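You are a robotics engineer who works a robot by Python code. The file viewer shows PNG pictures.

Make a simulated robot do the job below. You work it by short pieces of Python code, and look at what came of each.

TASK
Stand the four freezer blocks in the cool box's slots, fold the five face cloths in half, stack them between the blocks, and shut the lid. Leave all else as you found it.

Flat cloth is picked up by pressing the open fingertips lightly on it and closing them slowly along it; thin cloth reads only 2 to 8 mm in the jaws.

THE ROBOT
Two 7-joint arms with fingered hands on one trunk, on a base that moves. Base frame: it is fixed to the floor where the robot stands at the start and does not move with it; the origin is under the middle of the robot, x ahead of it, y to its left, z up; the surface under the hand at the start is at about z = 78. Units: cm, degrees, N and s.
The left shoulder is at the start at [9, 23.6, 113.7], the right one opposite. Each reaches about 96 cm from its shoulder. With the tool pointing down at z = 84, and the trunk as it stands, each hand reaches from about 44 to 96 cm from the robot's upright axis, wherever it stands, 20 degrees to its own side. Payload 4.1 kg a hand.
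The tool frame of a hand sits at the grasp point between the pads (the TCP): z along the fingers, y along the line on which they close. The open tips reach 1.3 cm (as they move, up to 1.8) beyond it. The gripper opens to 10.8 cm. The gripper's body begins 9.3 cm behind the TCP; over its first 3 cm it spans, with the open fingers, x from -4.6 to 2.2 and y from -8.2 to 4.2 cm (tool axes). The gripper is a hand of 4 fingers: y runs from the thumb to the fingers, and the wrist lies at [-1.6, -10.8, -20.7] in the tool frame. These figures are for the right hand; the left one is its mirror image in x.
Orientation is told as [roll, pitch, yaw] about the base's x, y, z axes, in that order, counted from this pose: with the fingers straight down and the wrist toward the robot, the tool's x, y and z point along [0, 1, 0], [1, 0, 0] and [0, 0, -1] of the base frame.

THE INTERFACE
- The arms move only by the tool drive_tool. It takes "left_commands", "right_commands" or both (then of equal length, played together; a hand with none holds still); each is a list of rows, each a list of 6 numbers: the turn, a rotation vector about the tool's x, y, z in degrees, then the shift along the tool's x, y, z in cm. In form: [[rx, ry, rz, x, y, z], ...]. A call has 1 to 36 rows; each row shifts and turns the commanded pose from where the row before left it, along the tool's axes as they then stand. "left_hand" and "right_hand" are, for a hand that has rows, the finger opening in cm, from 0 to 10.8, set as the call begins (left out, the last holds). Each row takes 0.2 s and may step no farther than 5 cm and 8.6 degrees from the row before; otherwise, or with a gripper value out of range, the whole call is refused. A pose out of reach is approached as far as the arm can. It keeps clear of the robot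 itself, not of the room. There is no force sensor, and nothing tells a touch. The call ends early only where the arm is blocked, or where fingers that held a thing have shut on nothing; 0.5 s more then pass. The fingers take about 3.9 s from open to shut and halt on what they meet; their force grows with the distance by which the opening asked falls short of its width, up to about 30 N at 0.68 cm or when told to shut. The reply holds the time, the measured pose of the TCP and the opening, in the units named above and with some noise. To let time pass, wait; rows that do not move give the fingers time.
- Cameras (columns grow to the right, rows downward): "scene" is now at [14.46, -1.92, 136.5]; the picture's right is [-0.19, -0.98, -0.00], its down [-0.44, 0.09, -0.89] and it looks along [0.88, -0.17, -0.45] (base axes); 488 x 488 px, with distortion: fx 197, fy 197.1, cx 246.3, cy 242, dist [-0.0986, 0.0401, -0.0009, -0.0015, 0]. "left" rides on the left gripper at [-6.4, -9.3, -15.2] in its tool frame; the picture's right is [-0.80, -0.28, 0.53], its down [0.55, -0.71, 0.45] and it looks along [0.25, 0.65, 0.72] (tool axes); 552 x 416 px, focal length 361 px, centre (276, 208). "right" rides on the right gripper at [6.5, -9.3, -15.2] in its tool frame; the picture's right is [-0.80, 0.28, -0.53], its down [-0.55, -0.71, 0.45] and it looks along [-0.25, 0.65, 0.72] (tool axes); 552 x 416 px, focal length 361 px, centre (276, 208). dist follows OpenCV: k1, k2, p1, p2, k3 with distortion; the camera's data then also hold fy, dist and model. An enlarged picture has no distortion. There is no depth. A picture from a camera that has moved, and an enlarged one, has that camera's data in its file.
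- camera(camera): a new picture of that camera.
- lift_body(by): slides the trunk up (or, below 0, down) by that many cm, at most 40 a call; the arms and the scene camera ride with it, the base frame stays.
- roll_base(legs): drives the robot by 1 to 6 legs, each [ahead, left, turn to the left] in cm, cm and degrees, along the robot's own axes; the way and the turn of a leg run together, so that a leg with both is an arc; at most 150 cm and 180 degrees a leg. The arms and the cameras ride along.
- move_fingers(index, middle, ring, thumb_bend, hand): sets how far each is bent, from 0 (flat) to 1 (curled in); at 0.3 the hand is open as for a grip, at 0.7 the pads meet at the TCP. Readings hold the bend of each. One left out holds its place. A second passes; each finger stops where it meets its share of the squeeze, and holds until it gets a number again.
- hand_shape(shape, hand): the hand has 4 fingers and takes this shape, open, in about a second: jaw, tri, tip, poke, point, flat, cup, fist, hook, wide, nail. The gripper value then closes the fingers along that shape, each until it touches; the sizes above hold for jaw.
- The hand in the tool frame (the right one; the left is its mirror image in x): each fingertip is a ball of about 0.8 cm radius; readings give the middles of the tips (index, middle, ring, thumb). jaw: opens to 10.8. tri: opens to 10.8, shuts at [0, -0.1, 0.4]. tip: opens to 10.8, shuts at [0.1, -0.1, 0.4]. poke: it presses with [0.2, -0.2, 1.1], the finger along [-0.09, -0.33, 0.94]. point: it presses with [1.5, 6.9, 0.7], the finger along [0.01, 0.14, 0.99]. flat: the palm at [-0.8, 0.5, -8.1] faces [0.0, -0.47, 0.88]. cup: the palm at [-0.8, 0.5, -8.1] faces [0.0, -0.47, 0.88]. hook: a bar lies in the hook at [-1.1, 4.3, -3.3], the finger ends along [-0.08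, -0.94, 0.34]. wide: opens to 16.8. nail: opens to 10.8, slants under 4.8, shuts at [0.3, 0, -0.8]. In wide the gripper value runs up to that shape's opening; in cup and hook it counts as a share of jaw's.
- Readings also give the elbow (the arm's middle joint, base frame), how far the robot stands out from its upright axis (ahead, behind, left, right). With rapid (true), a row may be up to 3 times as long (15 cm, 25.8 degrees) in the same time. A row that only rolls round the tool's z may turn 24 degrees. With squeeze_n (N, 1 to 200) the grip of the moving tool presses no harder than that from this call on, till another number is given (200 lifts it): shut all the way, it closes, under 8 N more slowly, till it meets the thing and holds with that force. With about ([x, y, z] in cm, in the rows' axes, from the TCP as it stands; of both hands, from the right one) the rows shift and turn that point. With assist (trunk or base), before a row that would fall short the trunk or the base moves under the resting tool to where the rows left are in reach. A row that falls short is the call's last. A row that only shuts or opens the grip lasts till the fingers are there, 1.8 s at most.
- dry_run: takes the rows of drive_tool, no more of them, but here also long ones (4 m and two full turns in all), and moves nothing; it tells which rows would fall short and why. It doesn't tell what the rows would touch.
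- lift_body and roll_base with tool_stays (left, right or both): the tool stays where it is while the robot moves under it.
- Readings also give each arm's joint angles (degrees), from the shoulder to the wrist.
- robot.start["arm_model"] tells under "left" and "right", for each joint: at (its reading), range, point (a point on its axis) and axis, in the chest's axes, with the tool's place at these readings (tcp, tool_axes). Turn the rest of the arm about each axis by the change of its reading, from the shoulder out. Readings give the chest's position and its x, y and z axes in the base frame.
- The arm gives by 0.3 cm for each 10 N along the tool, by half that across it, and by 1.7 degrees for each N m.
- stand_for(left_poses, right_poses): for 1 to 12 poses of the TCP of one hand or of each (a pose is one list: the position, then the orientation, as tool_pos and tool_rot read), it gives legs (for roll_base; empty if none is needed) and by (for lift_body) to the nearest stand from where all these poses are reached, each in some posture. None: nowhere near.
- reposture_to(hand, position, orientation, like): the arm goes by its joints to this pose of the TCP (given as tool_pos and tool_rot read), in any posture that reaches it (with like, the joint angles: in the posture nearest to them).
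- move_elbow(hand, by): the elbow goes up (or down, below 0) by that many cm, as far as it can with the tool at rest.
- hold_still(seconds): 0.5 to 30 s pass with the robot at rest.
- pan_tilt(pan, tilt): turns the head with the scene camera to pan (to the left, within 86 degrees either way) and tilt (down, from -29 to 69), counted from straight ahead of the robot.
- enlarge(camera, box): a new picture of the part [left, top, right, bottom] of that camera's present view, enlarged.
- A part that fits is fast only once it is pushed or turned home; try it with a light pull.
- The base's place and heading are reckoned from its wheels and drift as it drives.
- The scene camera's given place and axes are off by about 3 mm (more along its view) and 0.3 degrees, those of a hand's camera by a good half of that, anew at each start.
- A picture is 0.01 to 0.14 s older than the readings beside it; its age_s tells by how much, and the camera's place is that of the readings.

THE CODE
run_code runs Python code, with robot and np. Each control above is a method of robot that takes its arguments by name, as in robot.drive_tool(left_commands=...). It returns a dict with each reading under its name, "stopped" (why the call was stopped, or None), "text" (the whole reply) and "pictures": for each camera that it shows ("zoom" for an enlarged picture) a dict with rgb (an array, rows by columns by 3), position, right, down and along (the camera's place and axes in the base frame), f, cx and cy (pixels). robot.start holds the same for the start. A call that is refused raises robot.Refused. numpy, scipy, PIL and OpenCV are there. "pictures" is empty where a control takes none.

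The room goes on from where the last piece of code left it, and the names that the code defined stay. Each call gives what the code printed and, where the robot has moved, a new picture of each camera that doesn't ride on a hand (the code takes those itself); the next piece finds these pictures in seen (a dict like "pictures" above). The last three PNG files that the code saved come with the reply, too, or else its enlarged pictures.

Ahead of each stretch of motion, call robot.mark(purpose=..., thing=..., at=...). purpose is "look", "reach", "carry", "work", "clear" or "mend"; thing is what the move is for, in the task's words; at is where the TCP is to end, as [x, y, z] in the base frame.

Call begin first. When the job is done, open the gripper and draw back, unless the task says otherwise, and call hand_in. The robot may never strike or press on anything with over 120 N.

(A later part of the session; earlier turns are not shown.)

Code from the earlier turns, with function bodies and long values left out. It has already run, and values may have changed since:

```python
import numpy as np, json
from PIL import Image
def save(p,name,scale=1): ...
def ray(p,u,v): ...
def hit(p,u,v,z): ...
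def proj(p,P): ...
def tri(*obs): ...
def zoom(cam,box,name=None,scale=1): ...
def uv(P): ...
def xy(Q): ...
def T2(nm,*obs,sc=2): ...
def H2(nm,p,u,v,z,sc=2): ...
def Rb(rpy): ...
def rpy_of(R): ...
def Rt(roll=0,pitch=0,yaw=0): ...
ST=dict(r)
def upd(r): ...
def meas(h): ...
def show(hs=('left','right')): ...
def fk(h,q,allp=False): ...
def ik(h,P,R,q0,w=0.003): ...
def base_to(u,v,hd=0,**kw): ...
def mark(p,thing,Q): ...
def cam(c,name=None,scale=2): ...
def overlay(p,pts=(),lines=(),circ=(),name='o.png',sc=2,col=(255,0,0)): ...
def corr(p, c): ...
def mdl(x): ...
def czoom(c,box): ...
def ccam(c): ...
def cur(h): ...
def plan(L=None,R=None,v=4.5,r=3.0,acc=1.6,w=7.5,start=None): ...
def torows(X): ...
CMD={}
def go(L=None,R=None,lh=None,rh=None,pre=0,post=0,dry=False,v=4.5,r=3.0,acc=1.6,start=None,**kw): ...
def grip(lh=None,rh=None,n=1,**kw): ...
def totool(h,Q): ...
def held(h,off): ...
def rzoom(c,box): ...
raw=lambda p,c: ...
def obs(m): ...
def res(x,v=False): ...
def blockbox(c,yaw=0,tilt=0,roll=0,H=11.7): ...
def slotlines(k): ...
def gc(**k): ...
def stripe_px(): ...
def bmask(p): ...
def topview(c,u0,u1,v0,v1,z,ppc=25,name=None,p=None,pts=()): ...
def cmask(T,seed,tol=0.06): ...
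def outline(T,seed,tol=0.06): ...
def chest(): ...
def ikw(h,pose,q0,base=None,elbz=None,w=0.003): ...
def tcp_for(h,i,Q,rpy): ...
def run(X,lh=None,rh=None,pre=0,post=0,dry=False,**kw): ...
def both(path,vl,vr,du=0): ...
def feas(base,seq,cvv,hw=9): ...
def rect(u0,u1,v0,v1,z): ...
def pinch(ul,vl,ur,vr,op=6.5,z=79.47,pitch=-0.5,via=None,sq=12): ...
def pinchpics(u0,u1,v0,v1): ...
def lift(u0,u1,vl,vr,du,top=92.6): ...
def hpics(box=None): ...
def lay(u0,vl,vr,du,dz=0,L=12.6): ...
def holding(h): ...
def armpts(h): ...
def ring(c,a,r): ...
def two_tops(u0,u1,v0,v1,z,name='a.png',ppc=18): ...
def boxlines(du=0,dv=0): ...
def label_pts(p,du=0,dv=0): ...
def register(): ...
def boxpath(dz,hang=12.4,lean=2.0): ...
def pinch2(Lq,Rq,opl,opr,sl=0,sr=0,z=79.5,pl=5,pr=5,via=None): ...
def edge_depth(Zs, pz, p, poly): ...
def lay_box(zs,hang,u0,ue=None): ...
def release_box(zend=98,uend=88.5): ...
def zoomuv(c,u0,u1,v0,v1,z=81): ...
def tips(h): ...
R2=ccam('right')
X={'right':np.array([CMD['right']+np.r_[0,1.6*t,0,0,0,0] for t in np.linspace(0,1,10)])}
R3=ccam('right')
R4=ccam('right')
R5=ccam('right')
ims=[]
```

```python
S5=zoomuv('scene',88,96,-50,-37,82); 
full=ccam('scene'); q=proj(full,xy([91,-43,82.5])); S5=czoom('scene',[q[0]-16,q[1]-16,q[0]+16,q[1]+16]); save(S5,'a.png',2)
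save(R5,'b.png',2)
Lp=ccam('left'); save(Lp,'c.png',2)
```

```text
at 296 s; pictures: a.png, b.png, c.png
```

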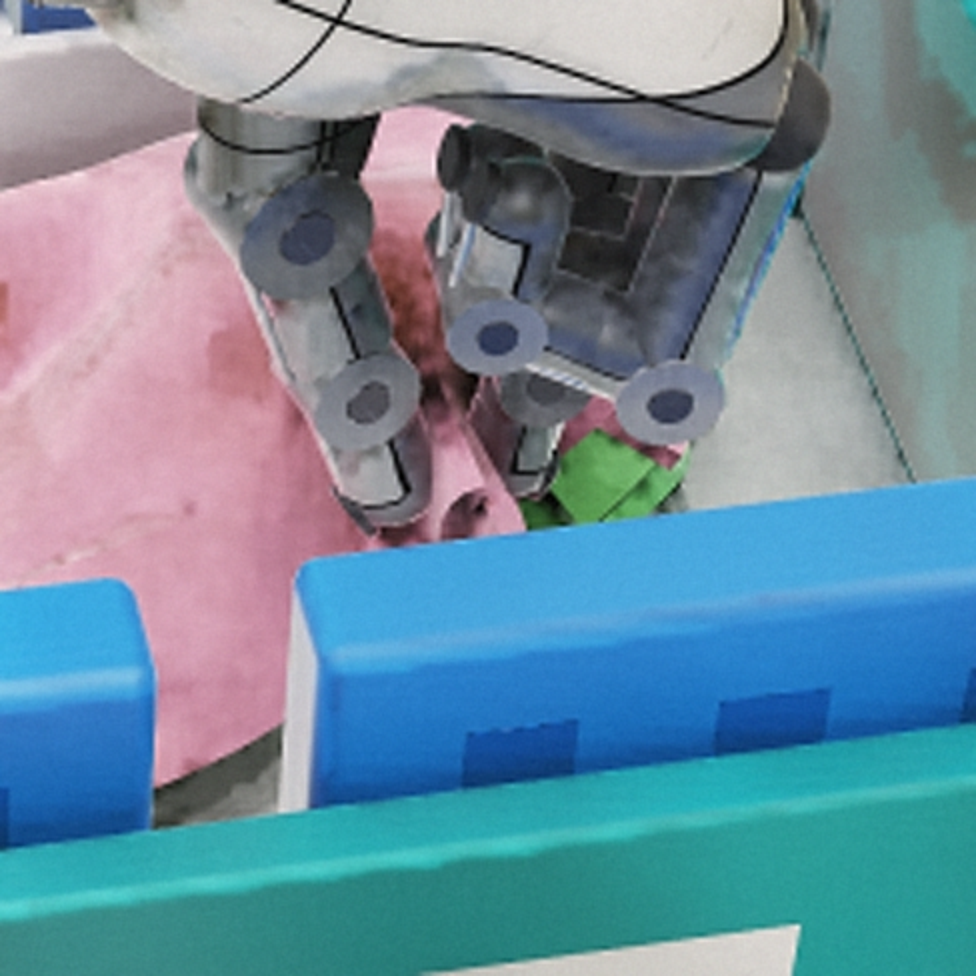

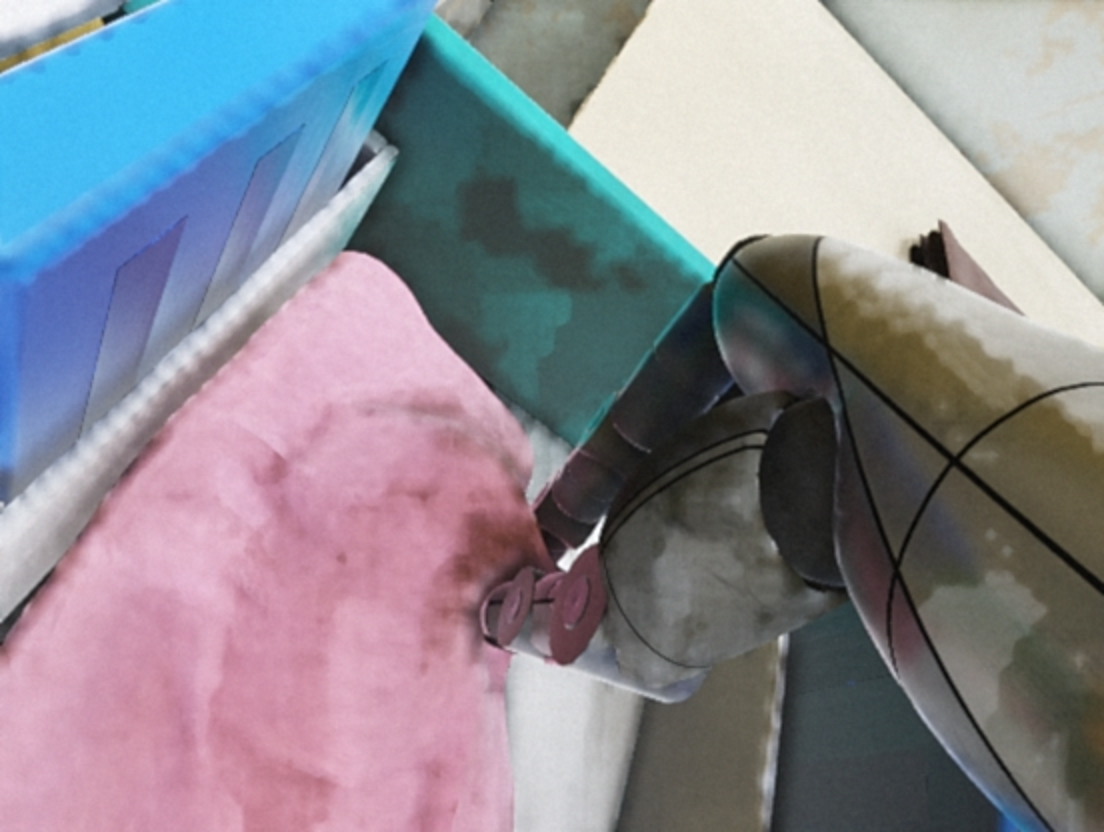

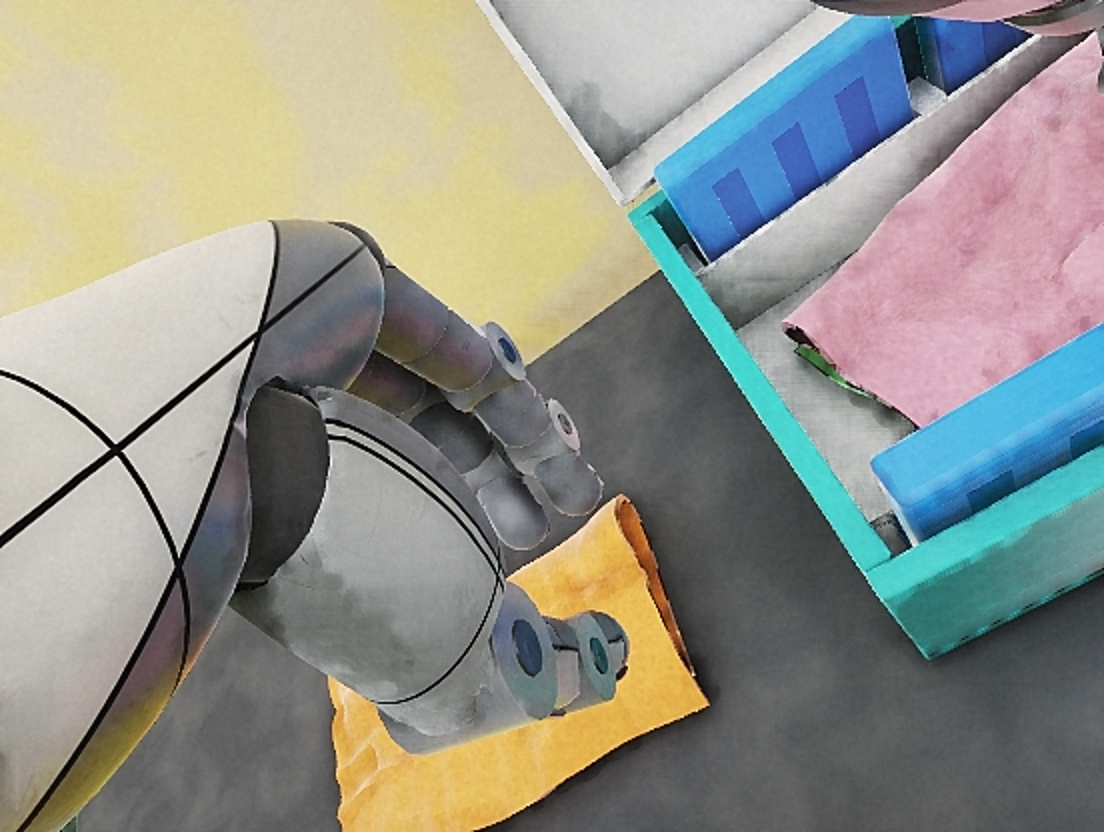

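```python
print(uv(S5['position']))
for nm,x,y in (('pink bot corner',670,468),('pink bot side',685,442),('green peak',597,430),('green L',552,490),('green R',655,465),('green side',682,480),('loop',462,505),('pink edge',220,755)):
    print(nm,[uv(hit(S5,(x+.5)/2-.5,(y+.5)/2-.5,z))[:2].round(1).tolist() for z in (79.5,80.5,81.5,82.5,83.5)])
print(tips('right'))
pl=zoomuv('left',86,100,-29,-20,81); save(pl,'a.png',2)
```

```text
[ 31.07 -23.19 145.12]
pink bot corner [[94.4, -46.8], [93.4, -46.5], [92.5, -46.1], [91.5, -45.8], [90.5, -45.4]]
pink bot side [[95.0, -47.2], [94.0, -46.9], [93.0, -46.5], [92.0, -46.1], [91.1, -45.8]]
green peak [[95.5, -45.9], [94.5, -45.5], [93.5, -45.2], [92.6, -44.8], [91.6, -44.5]]
green L [[94.2, -44.7], [93.3, -44.4], [92.3, -44.1], [91.3, -43.8], [90.4, -43.4]]
green R [[94.5, -46.6], [93.5, -46.2], [92.6, -45.9], [91.6, -45.5], [90.6, -45.2]]
green side [[94.1, -47.0], [93.1, -46.6], [92.2, -46.2], [91.2, -45.9], [90.2, -45.5]]
loop [[94.1, -43.2], [93.2, -42.9], [92.2, -42.6], [91.3, -42.3], [90.3, -41.9]]
pink edge [[89.3, -38.0], [88.4, -37.8], [87.5, -37.5], [86.6, -37.3], [85.7, -37.1]]
[[ 91.07 -42.88  83.63]
 [ 90.33 -42.06  90.48]
 [ 88.58 -41.82  91.28]
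 [ 90.98 -40.82  83.65]]
at 296 s; pictures: a.png
```

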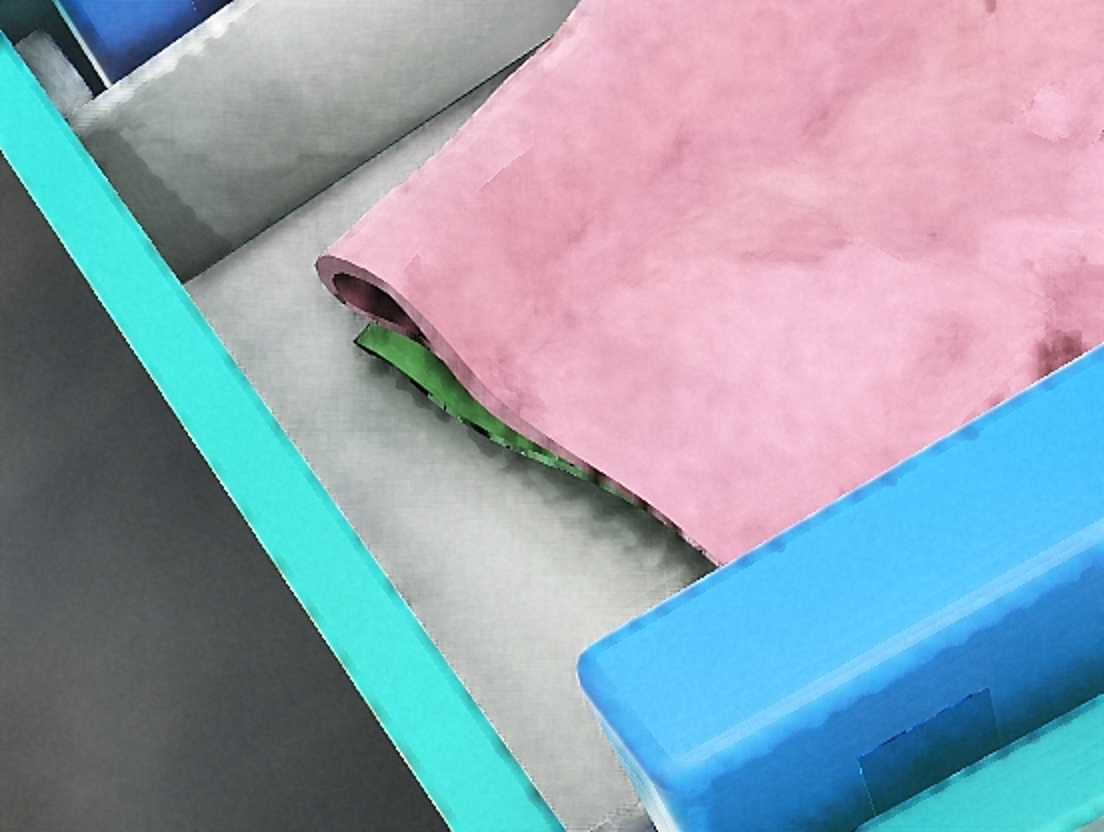

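```python
gc(R=[[91.0,-42.2,86.2,-2,-0.5,-88]],v=0.8,acc=0.5)
print(cur('right'),ST['right_width'],ST['right_fingertips'])
full=ccam('scene'); S6=czoom('scene',[q[0]-16,q[1]-16,q[0]+16,q[1]+16]); save(S6,'a.png',2)
R6=ccam('right'); save(R6,'b.png',2)
```

```text
["right joints allow a turn about the tool's z of: [20.0, -110.0]"]
[ 91.08 -42.27  86.23  -1.8   -0.5  -88.1 ] 0.0 [[0.02, 0.64, 0.5], [-0.9, -0.15, -6.34], [-2.67, -0.44, -7.08], [0.0, -1.42, 0.46]]
at 298 s; pictures: scene, a.png, b.png
```

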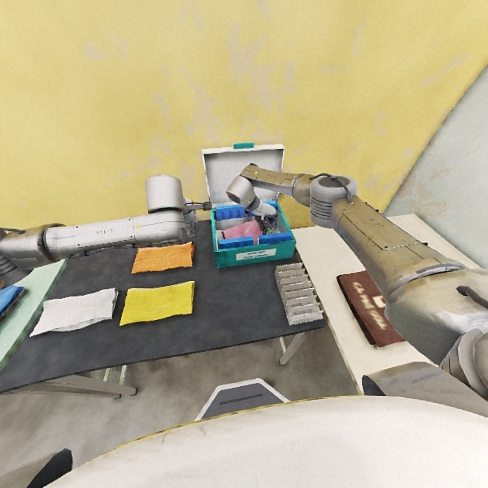

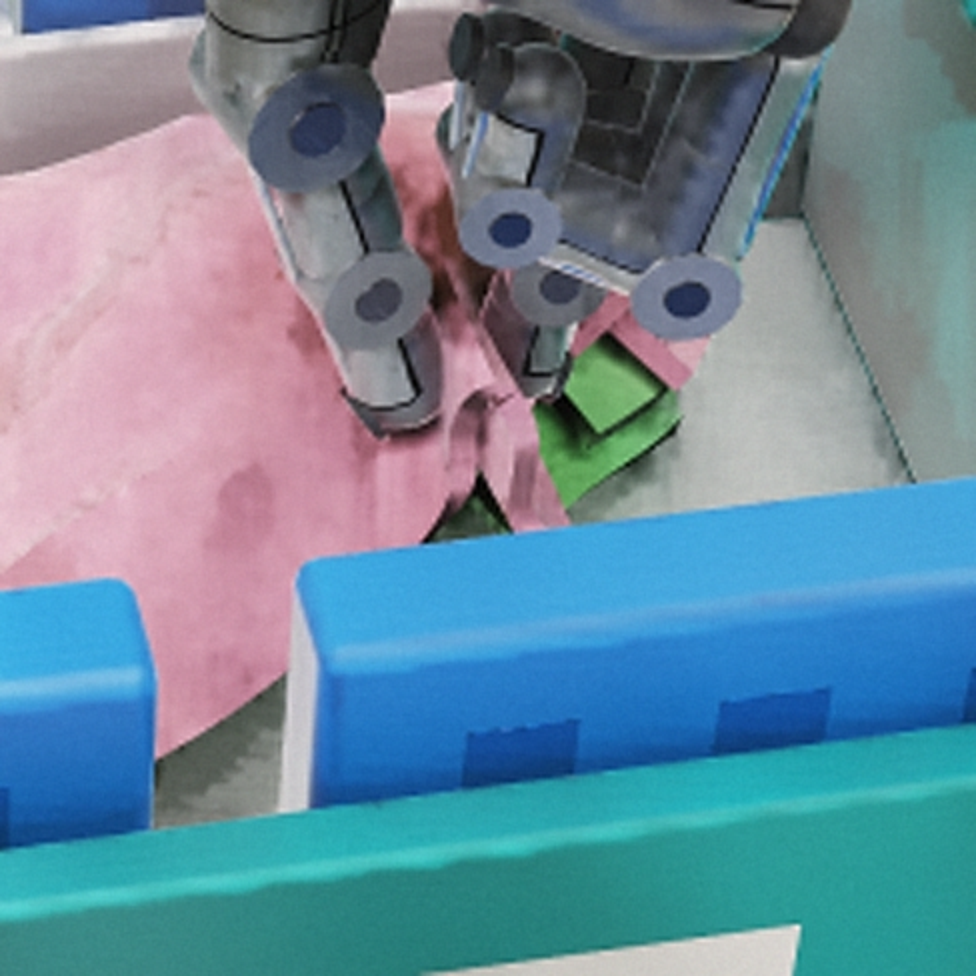

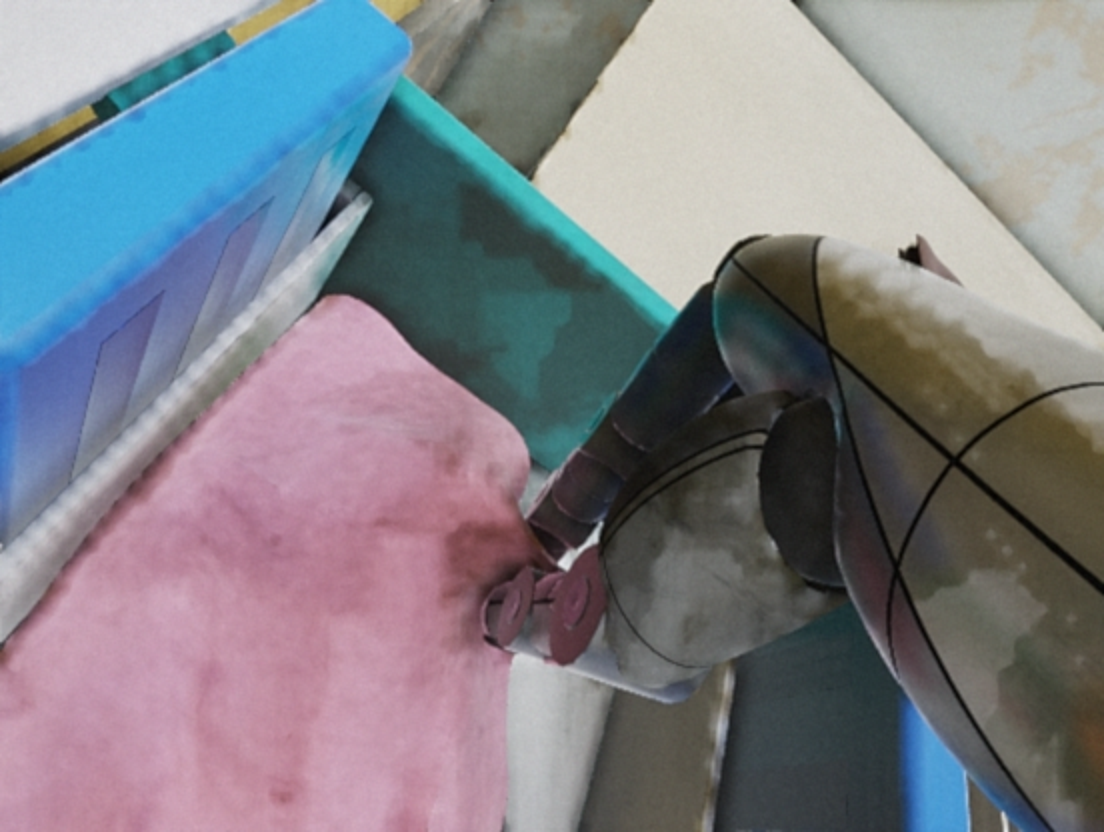

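```python
mark('mend','pink and green face cloths',[88.2,-42.8,81.4])
gc(R=[[89.0,-41.8,83.6,-5,-0.5,-90],[88.1,-41.4,81.25,-7,-0.5,-90]],v=[1.0,0.7],r=1.0,acc=0.5)
R7=ccam('right')
X={'right':np.array([CMD['right']+np.r_[0,-1.6*t,0.05*t,0,0,0] for t in np.linspace(0,1,10)])}
run(X,rh=5.8,post=3)
print(cur('right'),ST['right_width'],ST['right_fingertips']); print(tips('right'))
R8=ccam('right'); save(R8,'a.png',2)
topview('right',82,102,-52,-32,80.2,ppc=36,name='b.png',p=R8,pts=tips('right')[[0,3]])
pl=zoomuv('left',84,101,-42,-20,81); save(pl,'c.png',2)
```

```text
["right joints allow a turn about the tool's z of: [10.0, -110.0]"]
["right joints allow a turn about the tool's z of: [10.0, -110.0]"]
[ 88.12 -43.05  81.34  -7.    -0.6  -90.  ] 3.86 [[0.03, 2.74, 0.37], [-0.86, -0.46, -5.21], [-2.71, -0.79, -5.93], [-0.23, -2.88, 0.3]]
[[ 88.11 -45.79  81.  ]
 [ 87.91 -42.53  86.61]
 [ 86.16 -42.2   87.55]
 [ 87.86 -40.17  81.04]]
at 303 s; pictures: scene, a.png, b.png, c.png
```

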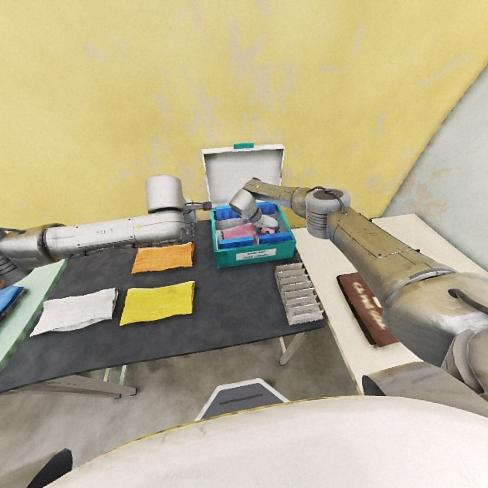

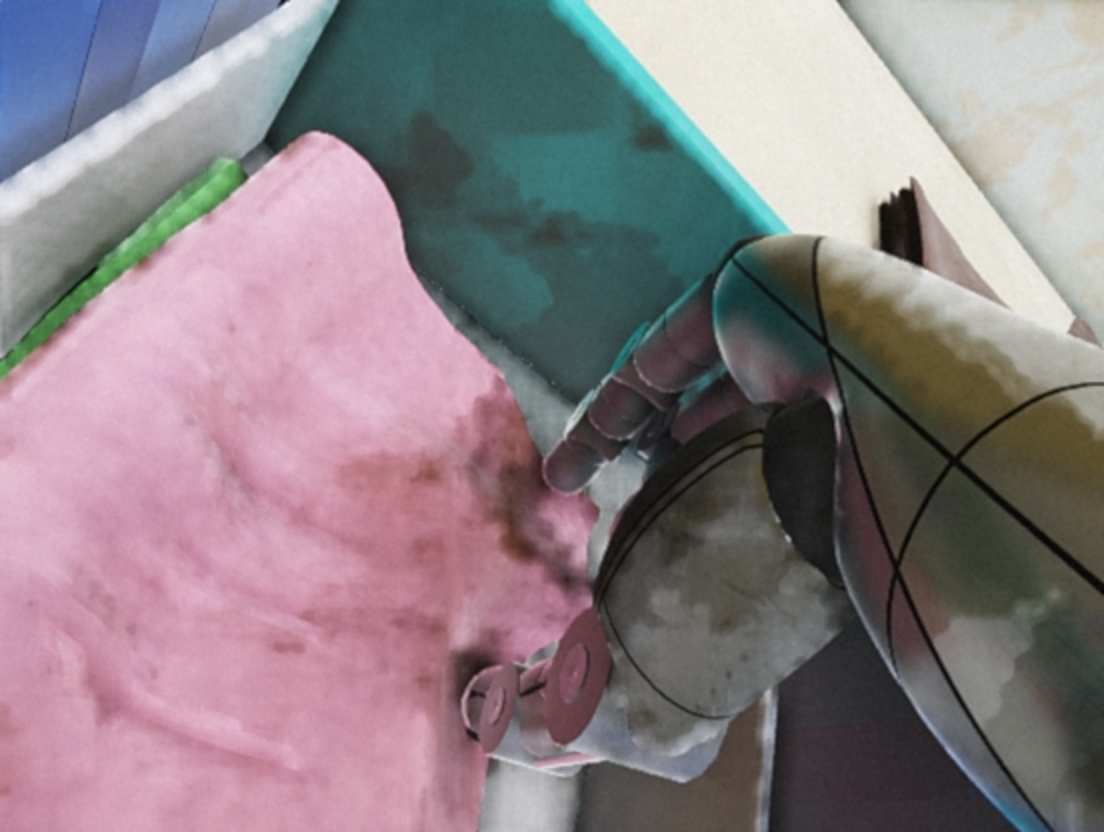

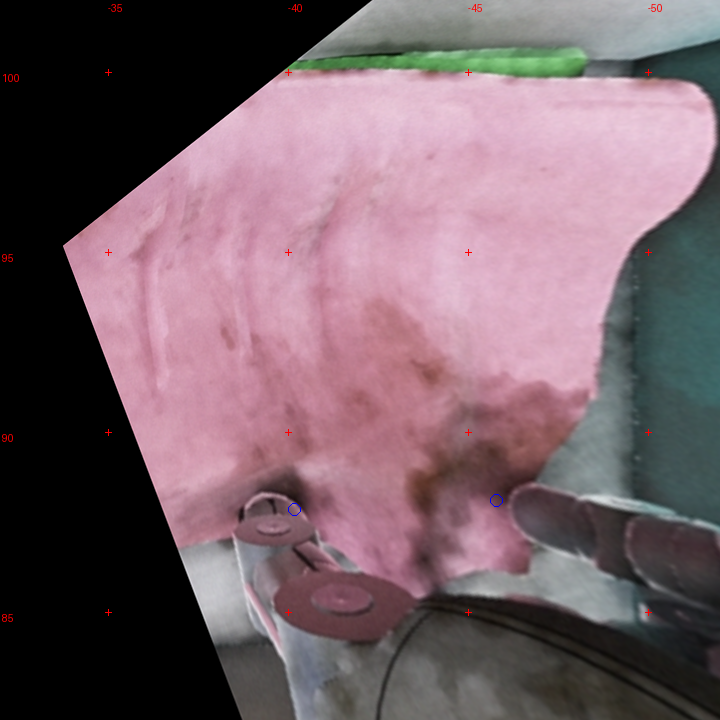

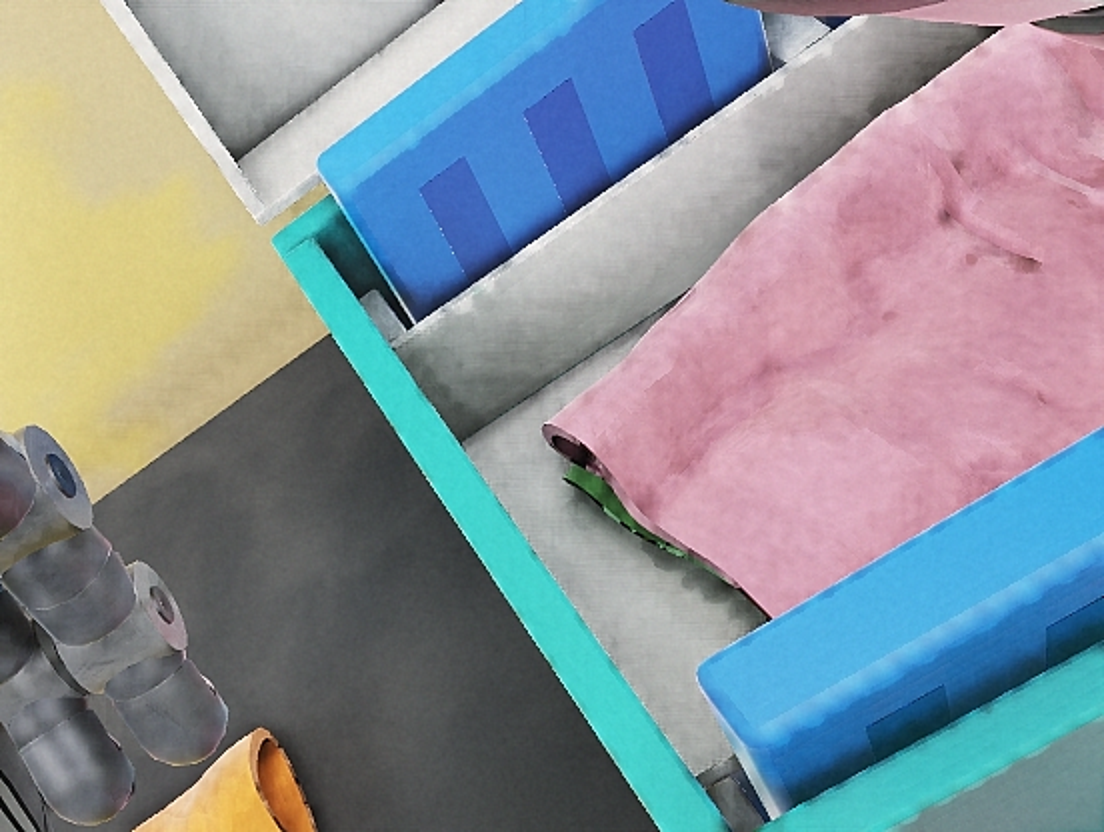

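```python
gc(R=[[88.0,-43.05,82.6,-7,-0.5,-90],[86.9,-43.1,83.6,-10,-0.5,-90]],v=0.8,r=0.6,acc=0.5)
print(cur('right'),ST['right_width']); print(tips('right'))
R9=ccam('right'); save(R9,'a.png',2)
topview('right',82,102,-52,-32,80.2,ppc=36,name='b.png',p=R9,pts=tips('right')[[0,3]])
Z9=zoomuv('right',83,92,-49,-37,80.5); save(Z9,'c.png',2)
```

```text
["right joints allow a turn about the tool's z of: [20.0, -110.0]"]
[ 86.97 -43.15  83.62  -9.9   -0.6  -89.9 ] 5.9
[[ 86.85 -46.7   83.27]
 [ 86.93 -42.75  88.77]
 [ 85.32 -42.29  89.92]
 [ 86.55 -39.4   83.35]]
at 305 s; pictures: scene, a.png, b.png, c.png
```

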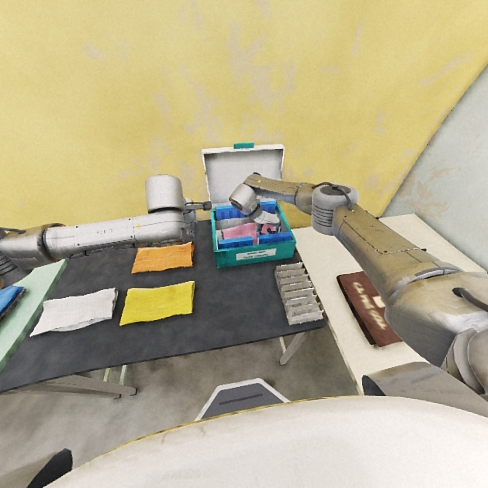

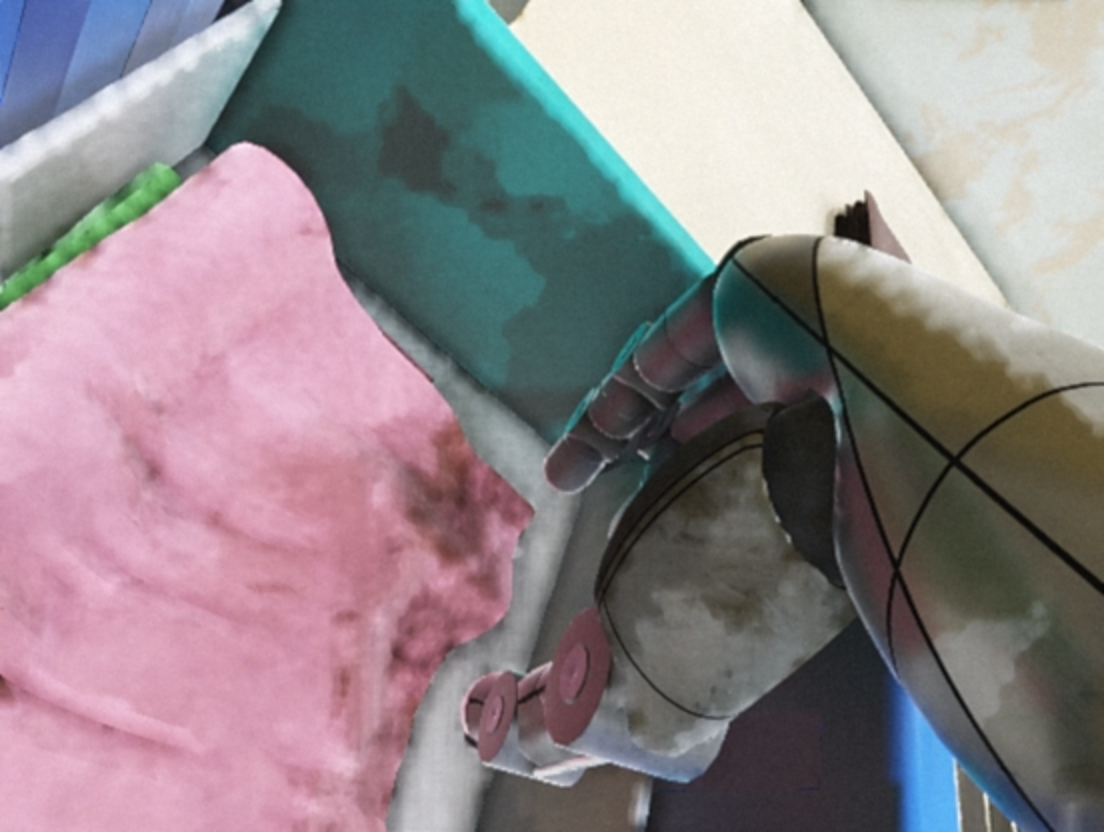

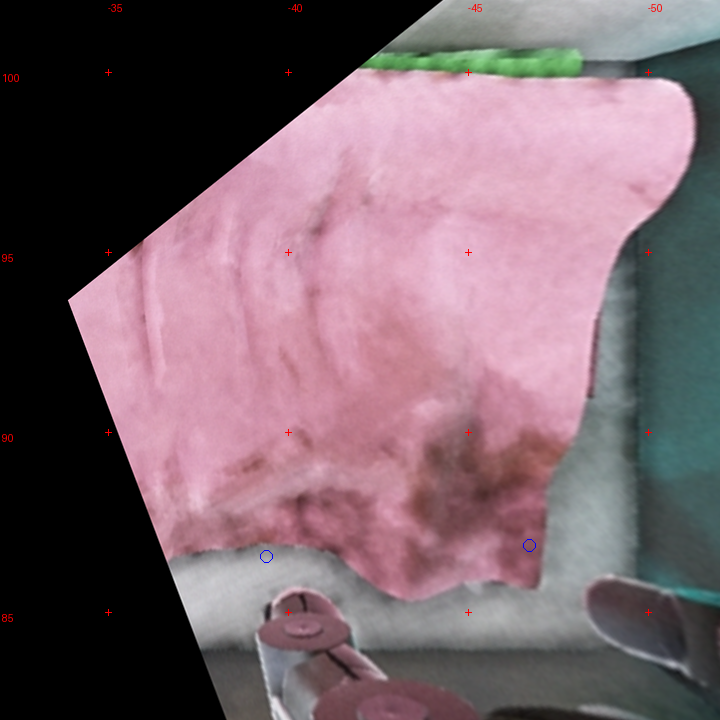

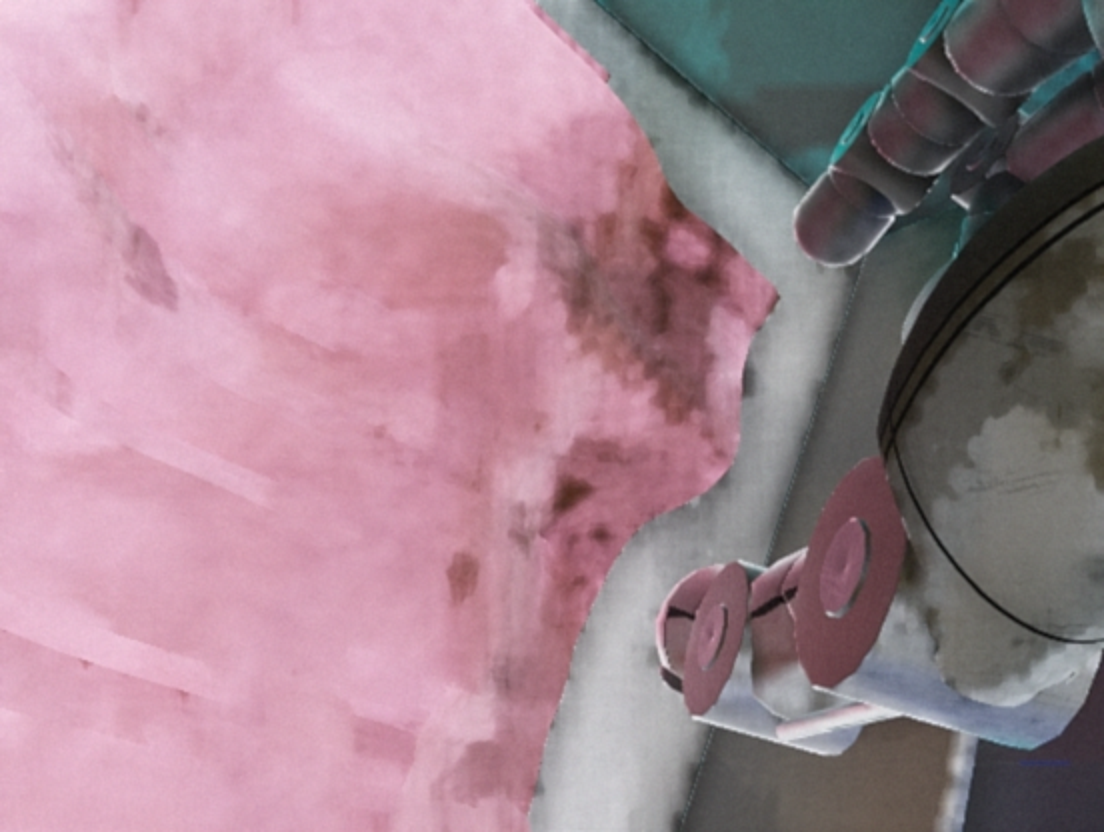

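```python
mark('mend','pink face cloth',[87.3,-42,80.6])
gc(R=[[87.25,-43.1,82.0,-8,-0.5,-90],[87.3,-43.1,80.62,-7,-0.5,-90]],rh=5.0,v=[0.9,0.5],r=0.5,acc=0.6)
print(cur('right'),tips('right'))
X={'right':np.array([CMD['right']+np.r_[0,1.3*t,0,0,0,0] for t in np.linspace(0,1,9)])}
run(X,rh=0,post=6,squeeze_n=12)
print(cur('right'),ST['right_width'],ST['right_fingertips'])
R10=ccam('right'); save(R10,'a.png',2)
```

```text
["right joints allow a turn about the tool's z of: [20.0, -110.0]"]
[ 87.34 -43.21  80.67  -7.4   -0.7  -90.  ] [[ 87.35 -46.47  80.33]
 [ 87.07 -42.81  85.81]
 [ 85.4  -42.34  86.86]
 [ 87.08 -39.95  80.32]]
["right joints allow a turn about the tool's z of: [20.0, -110.0]"]
[ 87.33 -41.91  80.72  -7.3   -0.7  -89.9 ] 0.0 [[0.26, 0.53, 0.5], [-0.92, -0.27, -5.98], [-2.73, -0.72, -6.73], [0.01, -1.22, 0.44]]
at 309 s; pictures: scene, a.png
```

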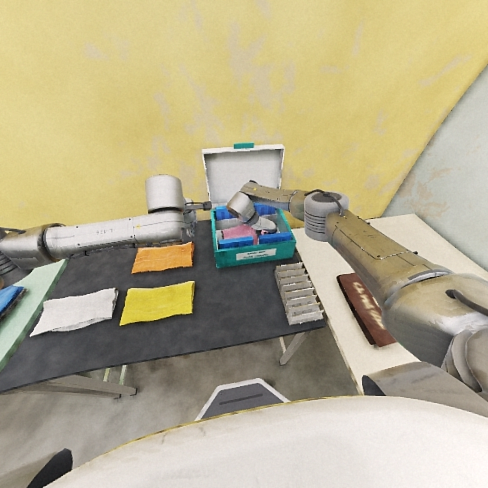

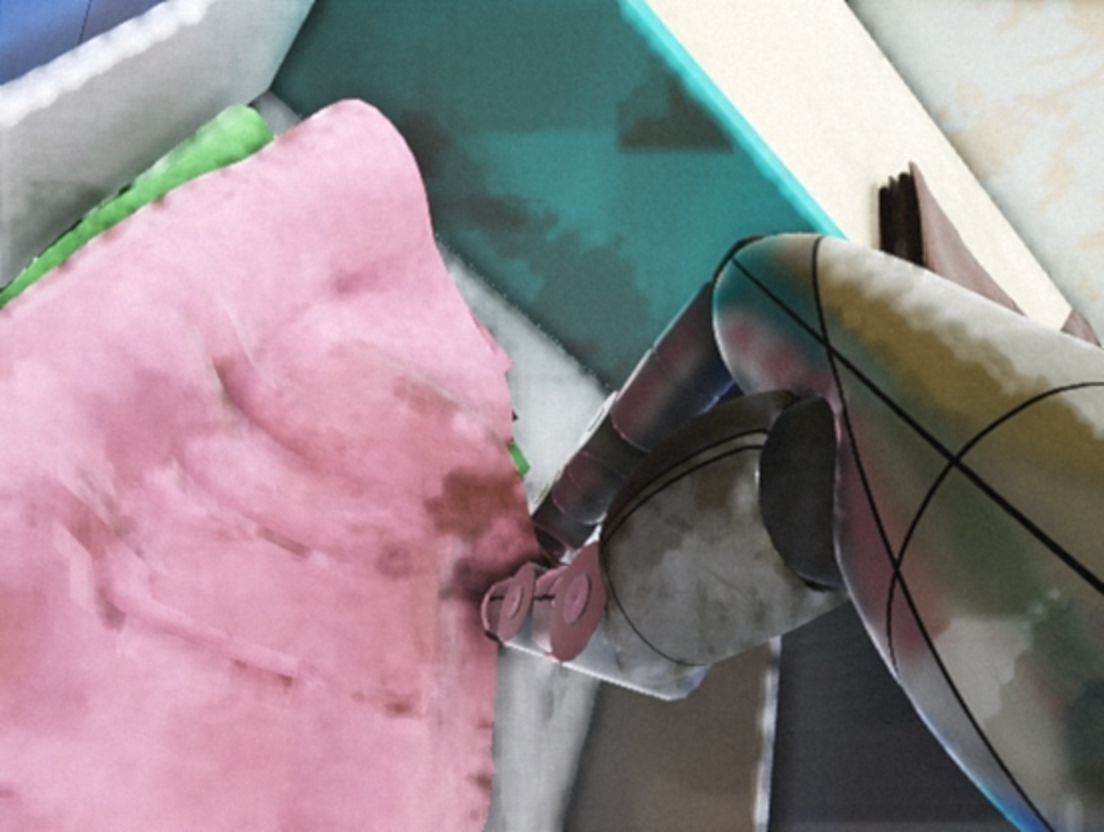

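```python
for nm,x,y in (('pink bot corner',510,365),('green top corner',517,418),('green bot corner',529,470)): H2(nm,R10,x,y,80.0)
gc(R=[[87.6,-42.1,83.0,-6,-0.5,-90],[89.8,-42.6,86.0,-3,-0.5,-88]],v=0.8,r=1.2,acc=0.5)
print(cur('right'),ST['right_width'],ST['right_fingertips'])
full=ccam('scene'); S7=czoom('scene',[q[0]-16,q[1]-16,q[0]+16,q[1]+16]); save(S7,'a.png',2)
R11=ccam('right'); save(R11,'b.png',2)
```

```text
pink bot corner [ 90.23 -47.48  80.  ]
green top corner [ 89.3  -45.95  80.  ]
green bot corner [ 88.29 -44.66  80.  ]
["right joints allow a turn about the tool's z of: [20.0, -110.0]"]
[ 89.84 -42.67  86.01  -3.2   -0.8  -88.  ] 0.0 [[0.26, 0.53, 0.5], [-0.91, -0.31, -6.34], [-2.72, -0.38, -7.07], [0.01, -1.22, 0.44]]
at 312 s; pictures: scene, a.png, b.png
```

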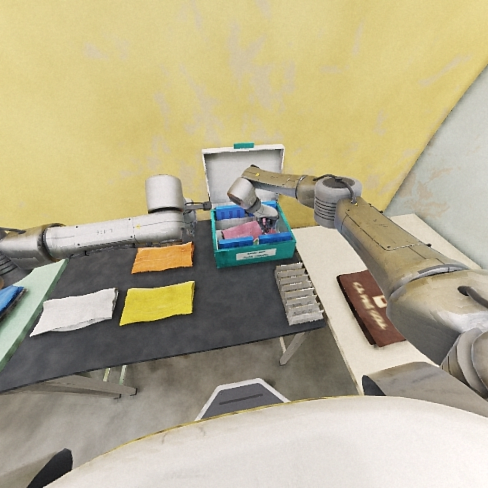

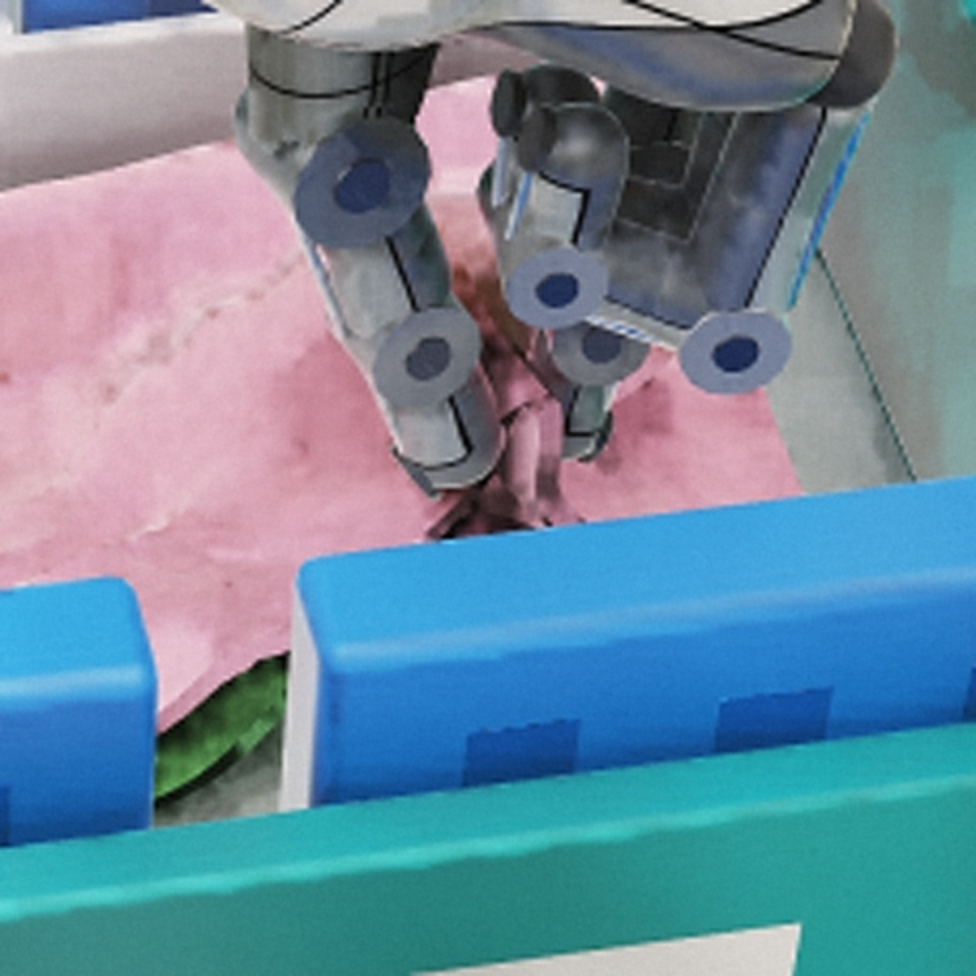

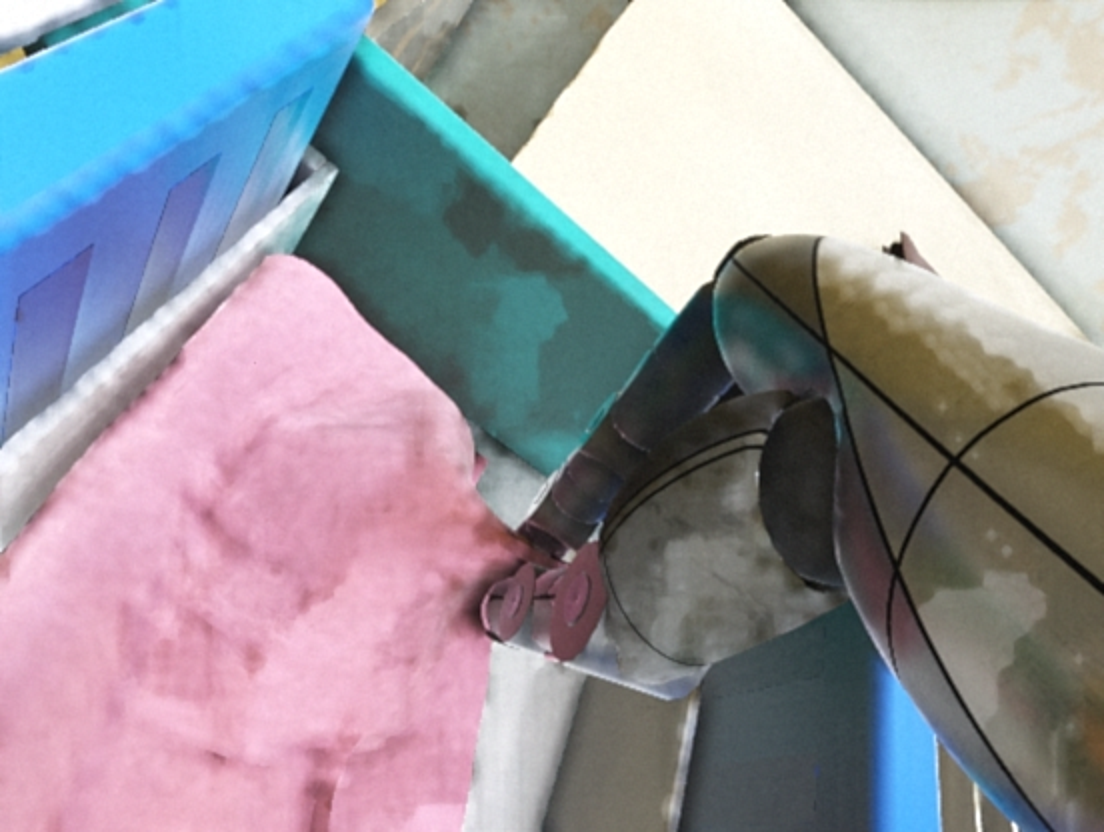

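```python
H2('pink bot corner',R11,486,462,80.2); H2('green edge',S7,200,775,79.6); H2('green edge2',S7,275,725,79.6);H2('pink edge',S7,220,690,81.5)
gc(R=[[91.5,-42.8,85.0,-1,-0.5,-88],[91.5,-42.0,82.6,-1,-0.5,-88],[91.3,-41.6,81.45,-1,-0.5,-88]],v=[1.0,0.9,0.5],r=0.8,acc=0.5)
print(cur('right'),ST['right_width'],ST['right_fingertips'])
full=ccam('scene'); S8=czoom('scene',[q[0]-30,q[1]-22,q[0]+14,q[1]+22]); save(S8,'a.png',2)
R12=ccam('right'); save(R12,'b.png',2)
```

```text
pink bot corner [ 90.69 -48.66  80.2 ]
green edge [ 88.8  -37.55  79.6 ]
green edge2 [ 89.66 -38.97  79.6 ]
pink edge [ 88.84 -37.82  81.5 ]
["right joints allow a turn about the tool's z of: [10.0, -100.0]"]
[ 91.42 -41.78  81.71  -0.9   -0.8  -88.  ] 0.0 [[0.26, 0.53, 0.5], [-0.91, -0.31, -6.34], [-2.72, -0.38, -7.07], [-0.01, -1.3, 0.42]]
at 314 s; pictures: scene, a.png, b.png
```

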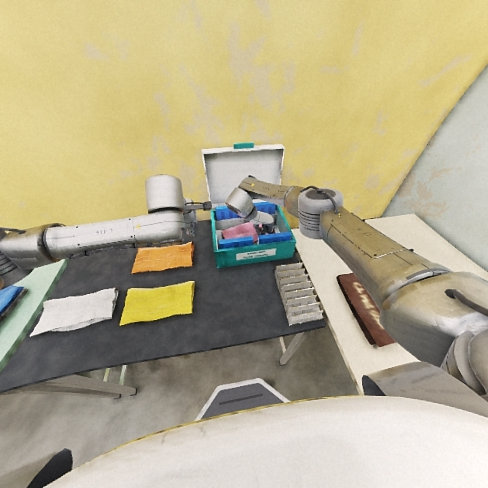

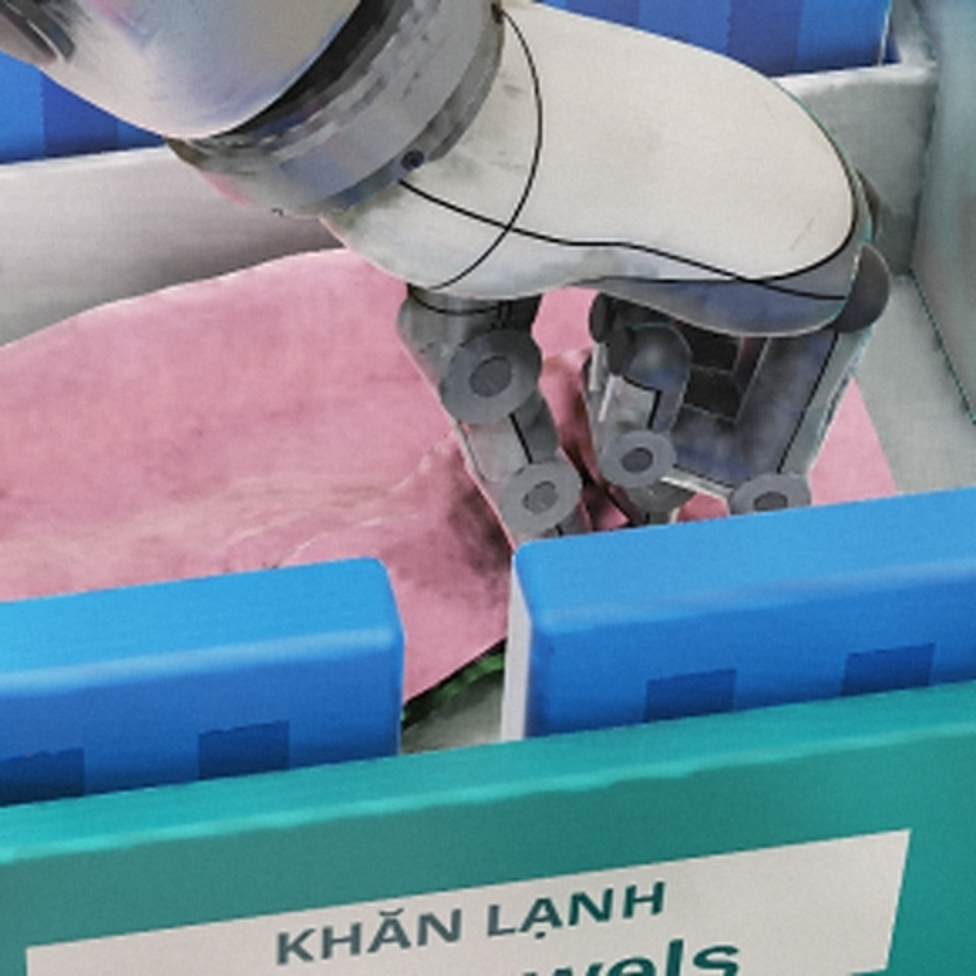

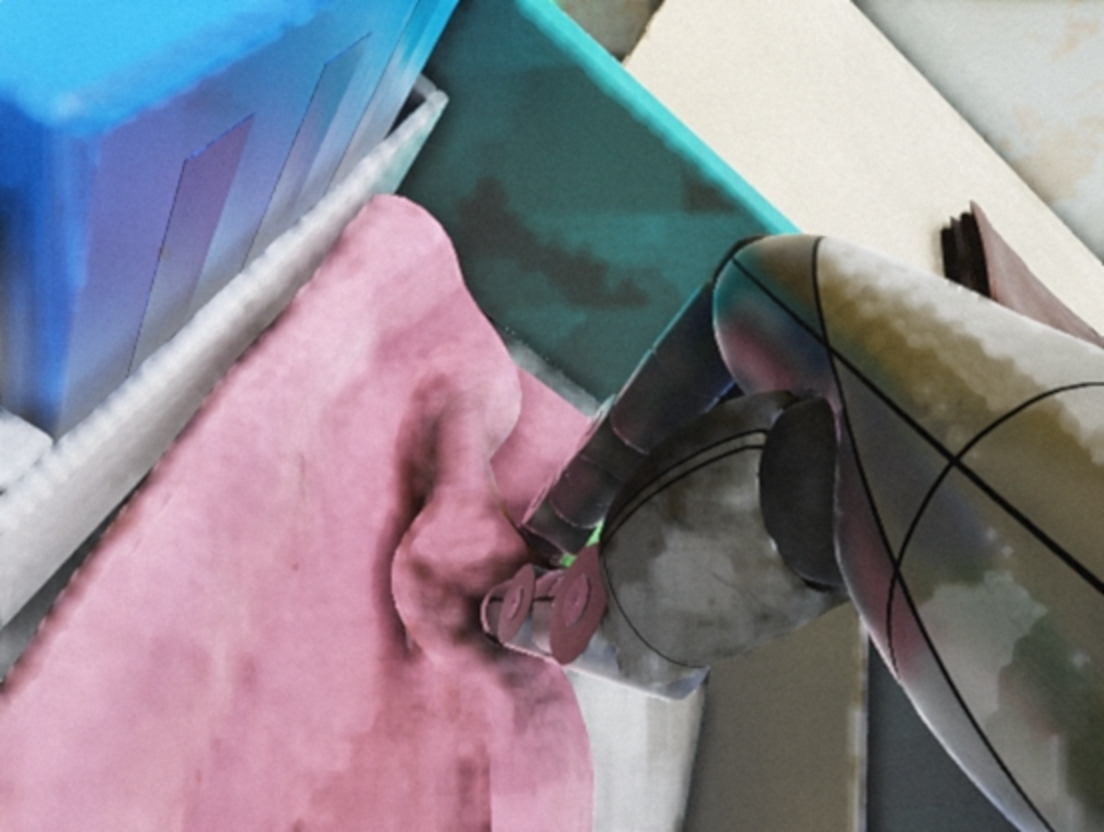

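```python
gc(R=[[87.5,-41.6,81.45,-6,-0.5,-90]],v=0.6,acc=0.4)
print(cur('right'),ST['right_width'],ST['right_fingertips'])
R13=ccam('right'); save(R13,'b.png',2)
full=ccam('scene'); S9=zoomuv('scene',80,102,-54,-20,84); save(S9,'a.png',2)
```

```text
["right joints allow a turn about the tool's z of: [20.0, -110.0]"]
[ 87.62 -41.66  81.68  -5.9   -0.6  -89.8 ] 0.0 [[0.24, 0.41, 0.43], [-0.91, -0.31, -6.34], [-2.72, -0.38, -7.07], [-0.01, -1.3, 0.42]]
at 316 s; pictures: scene, b.png, a.png
```

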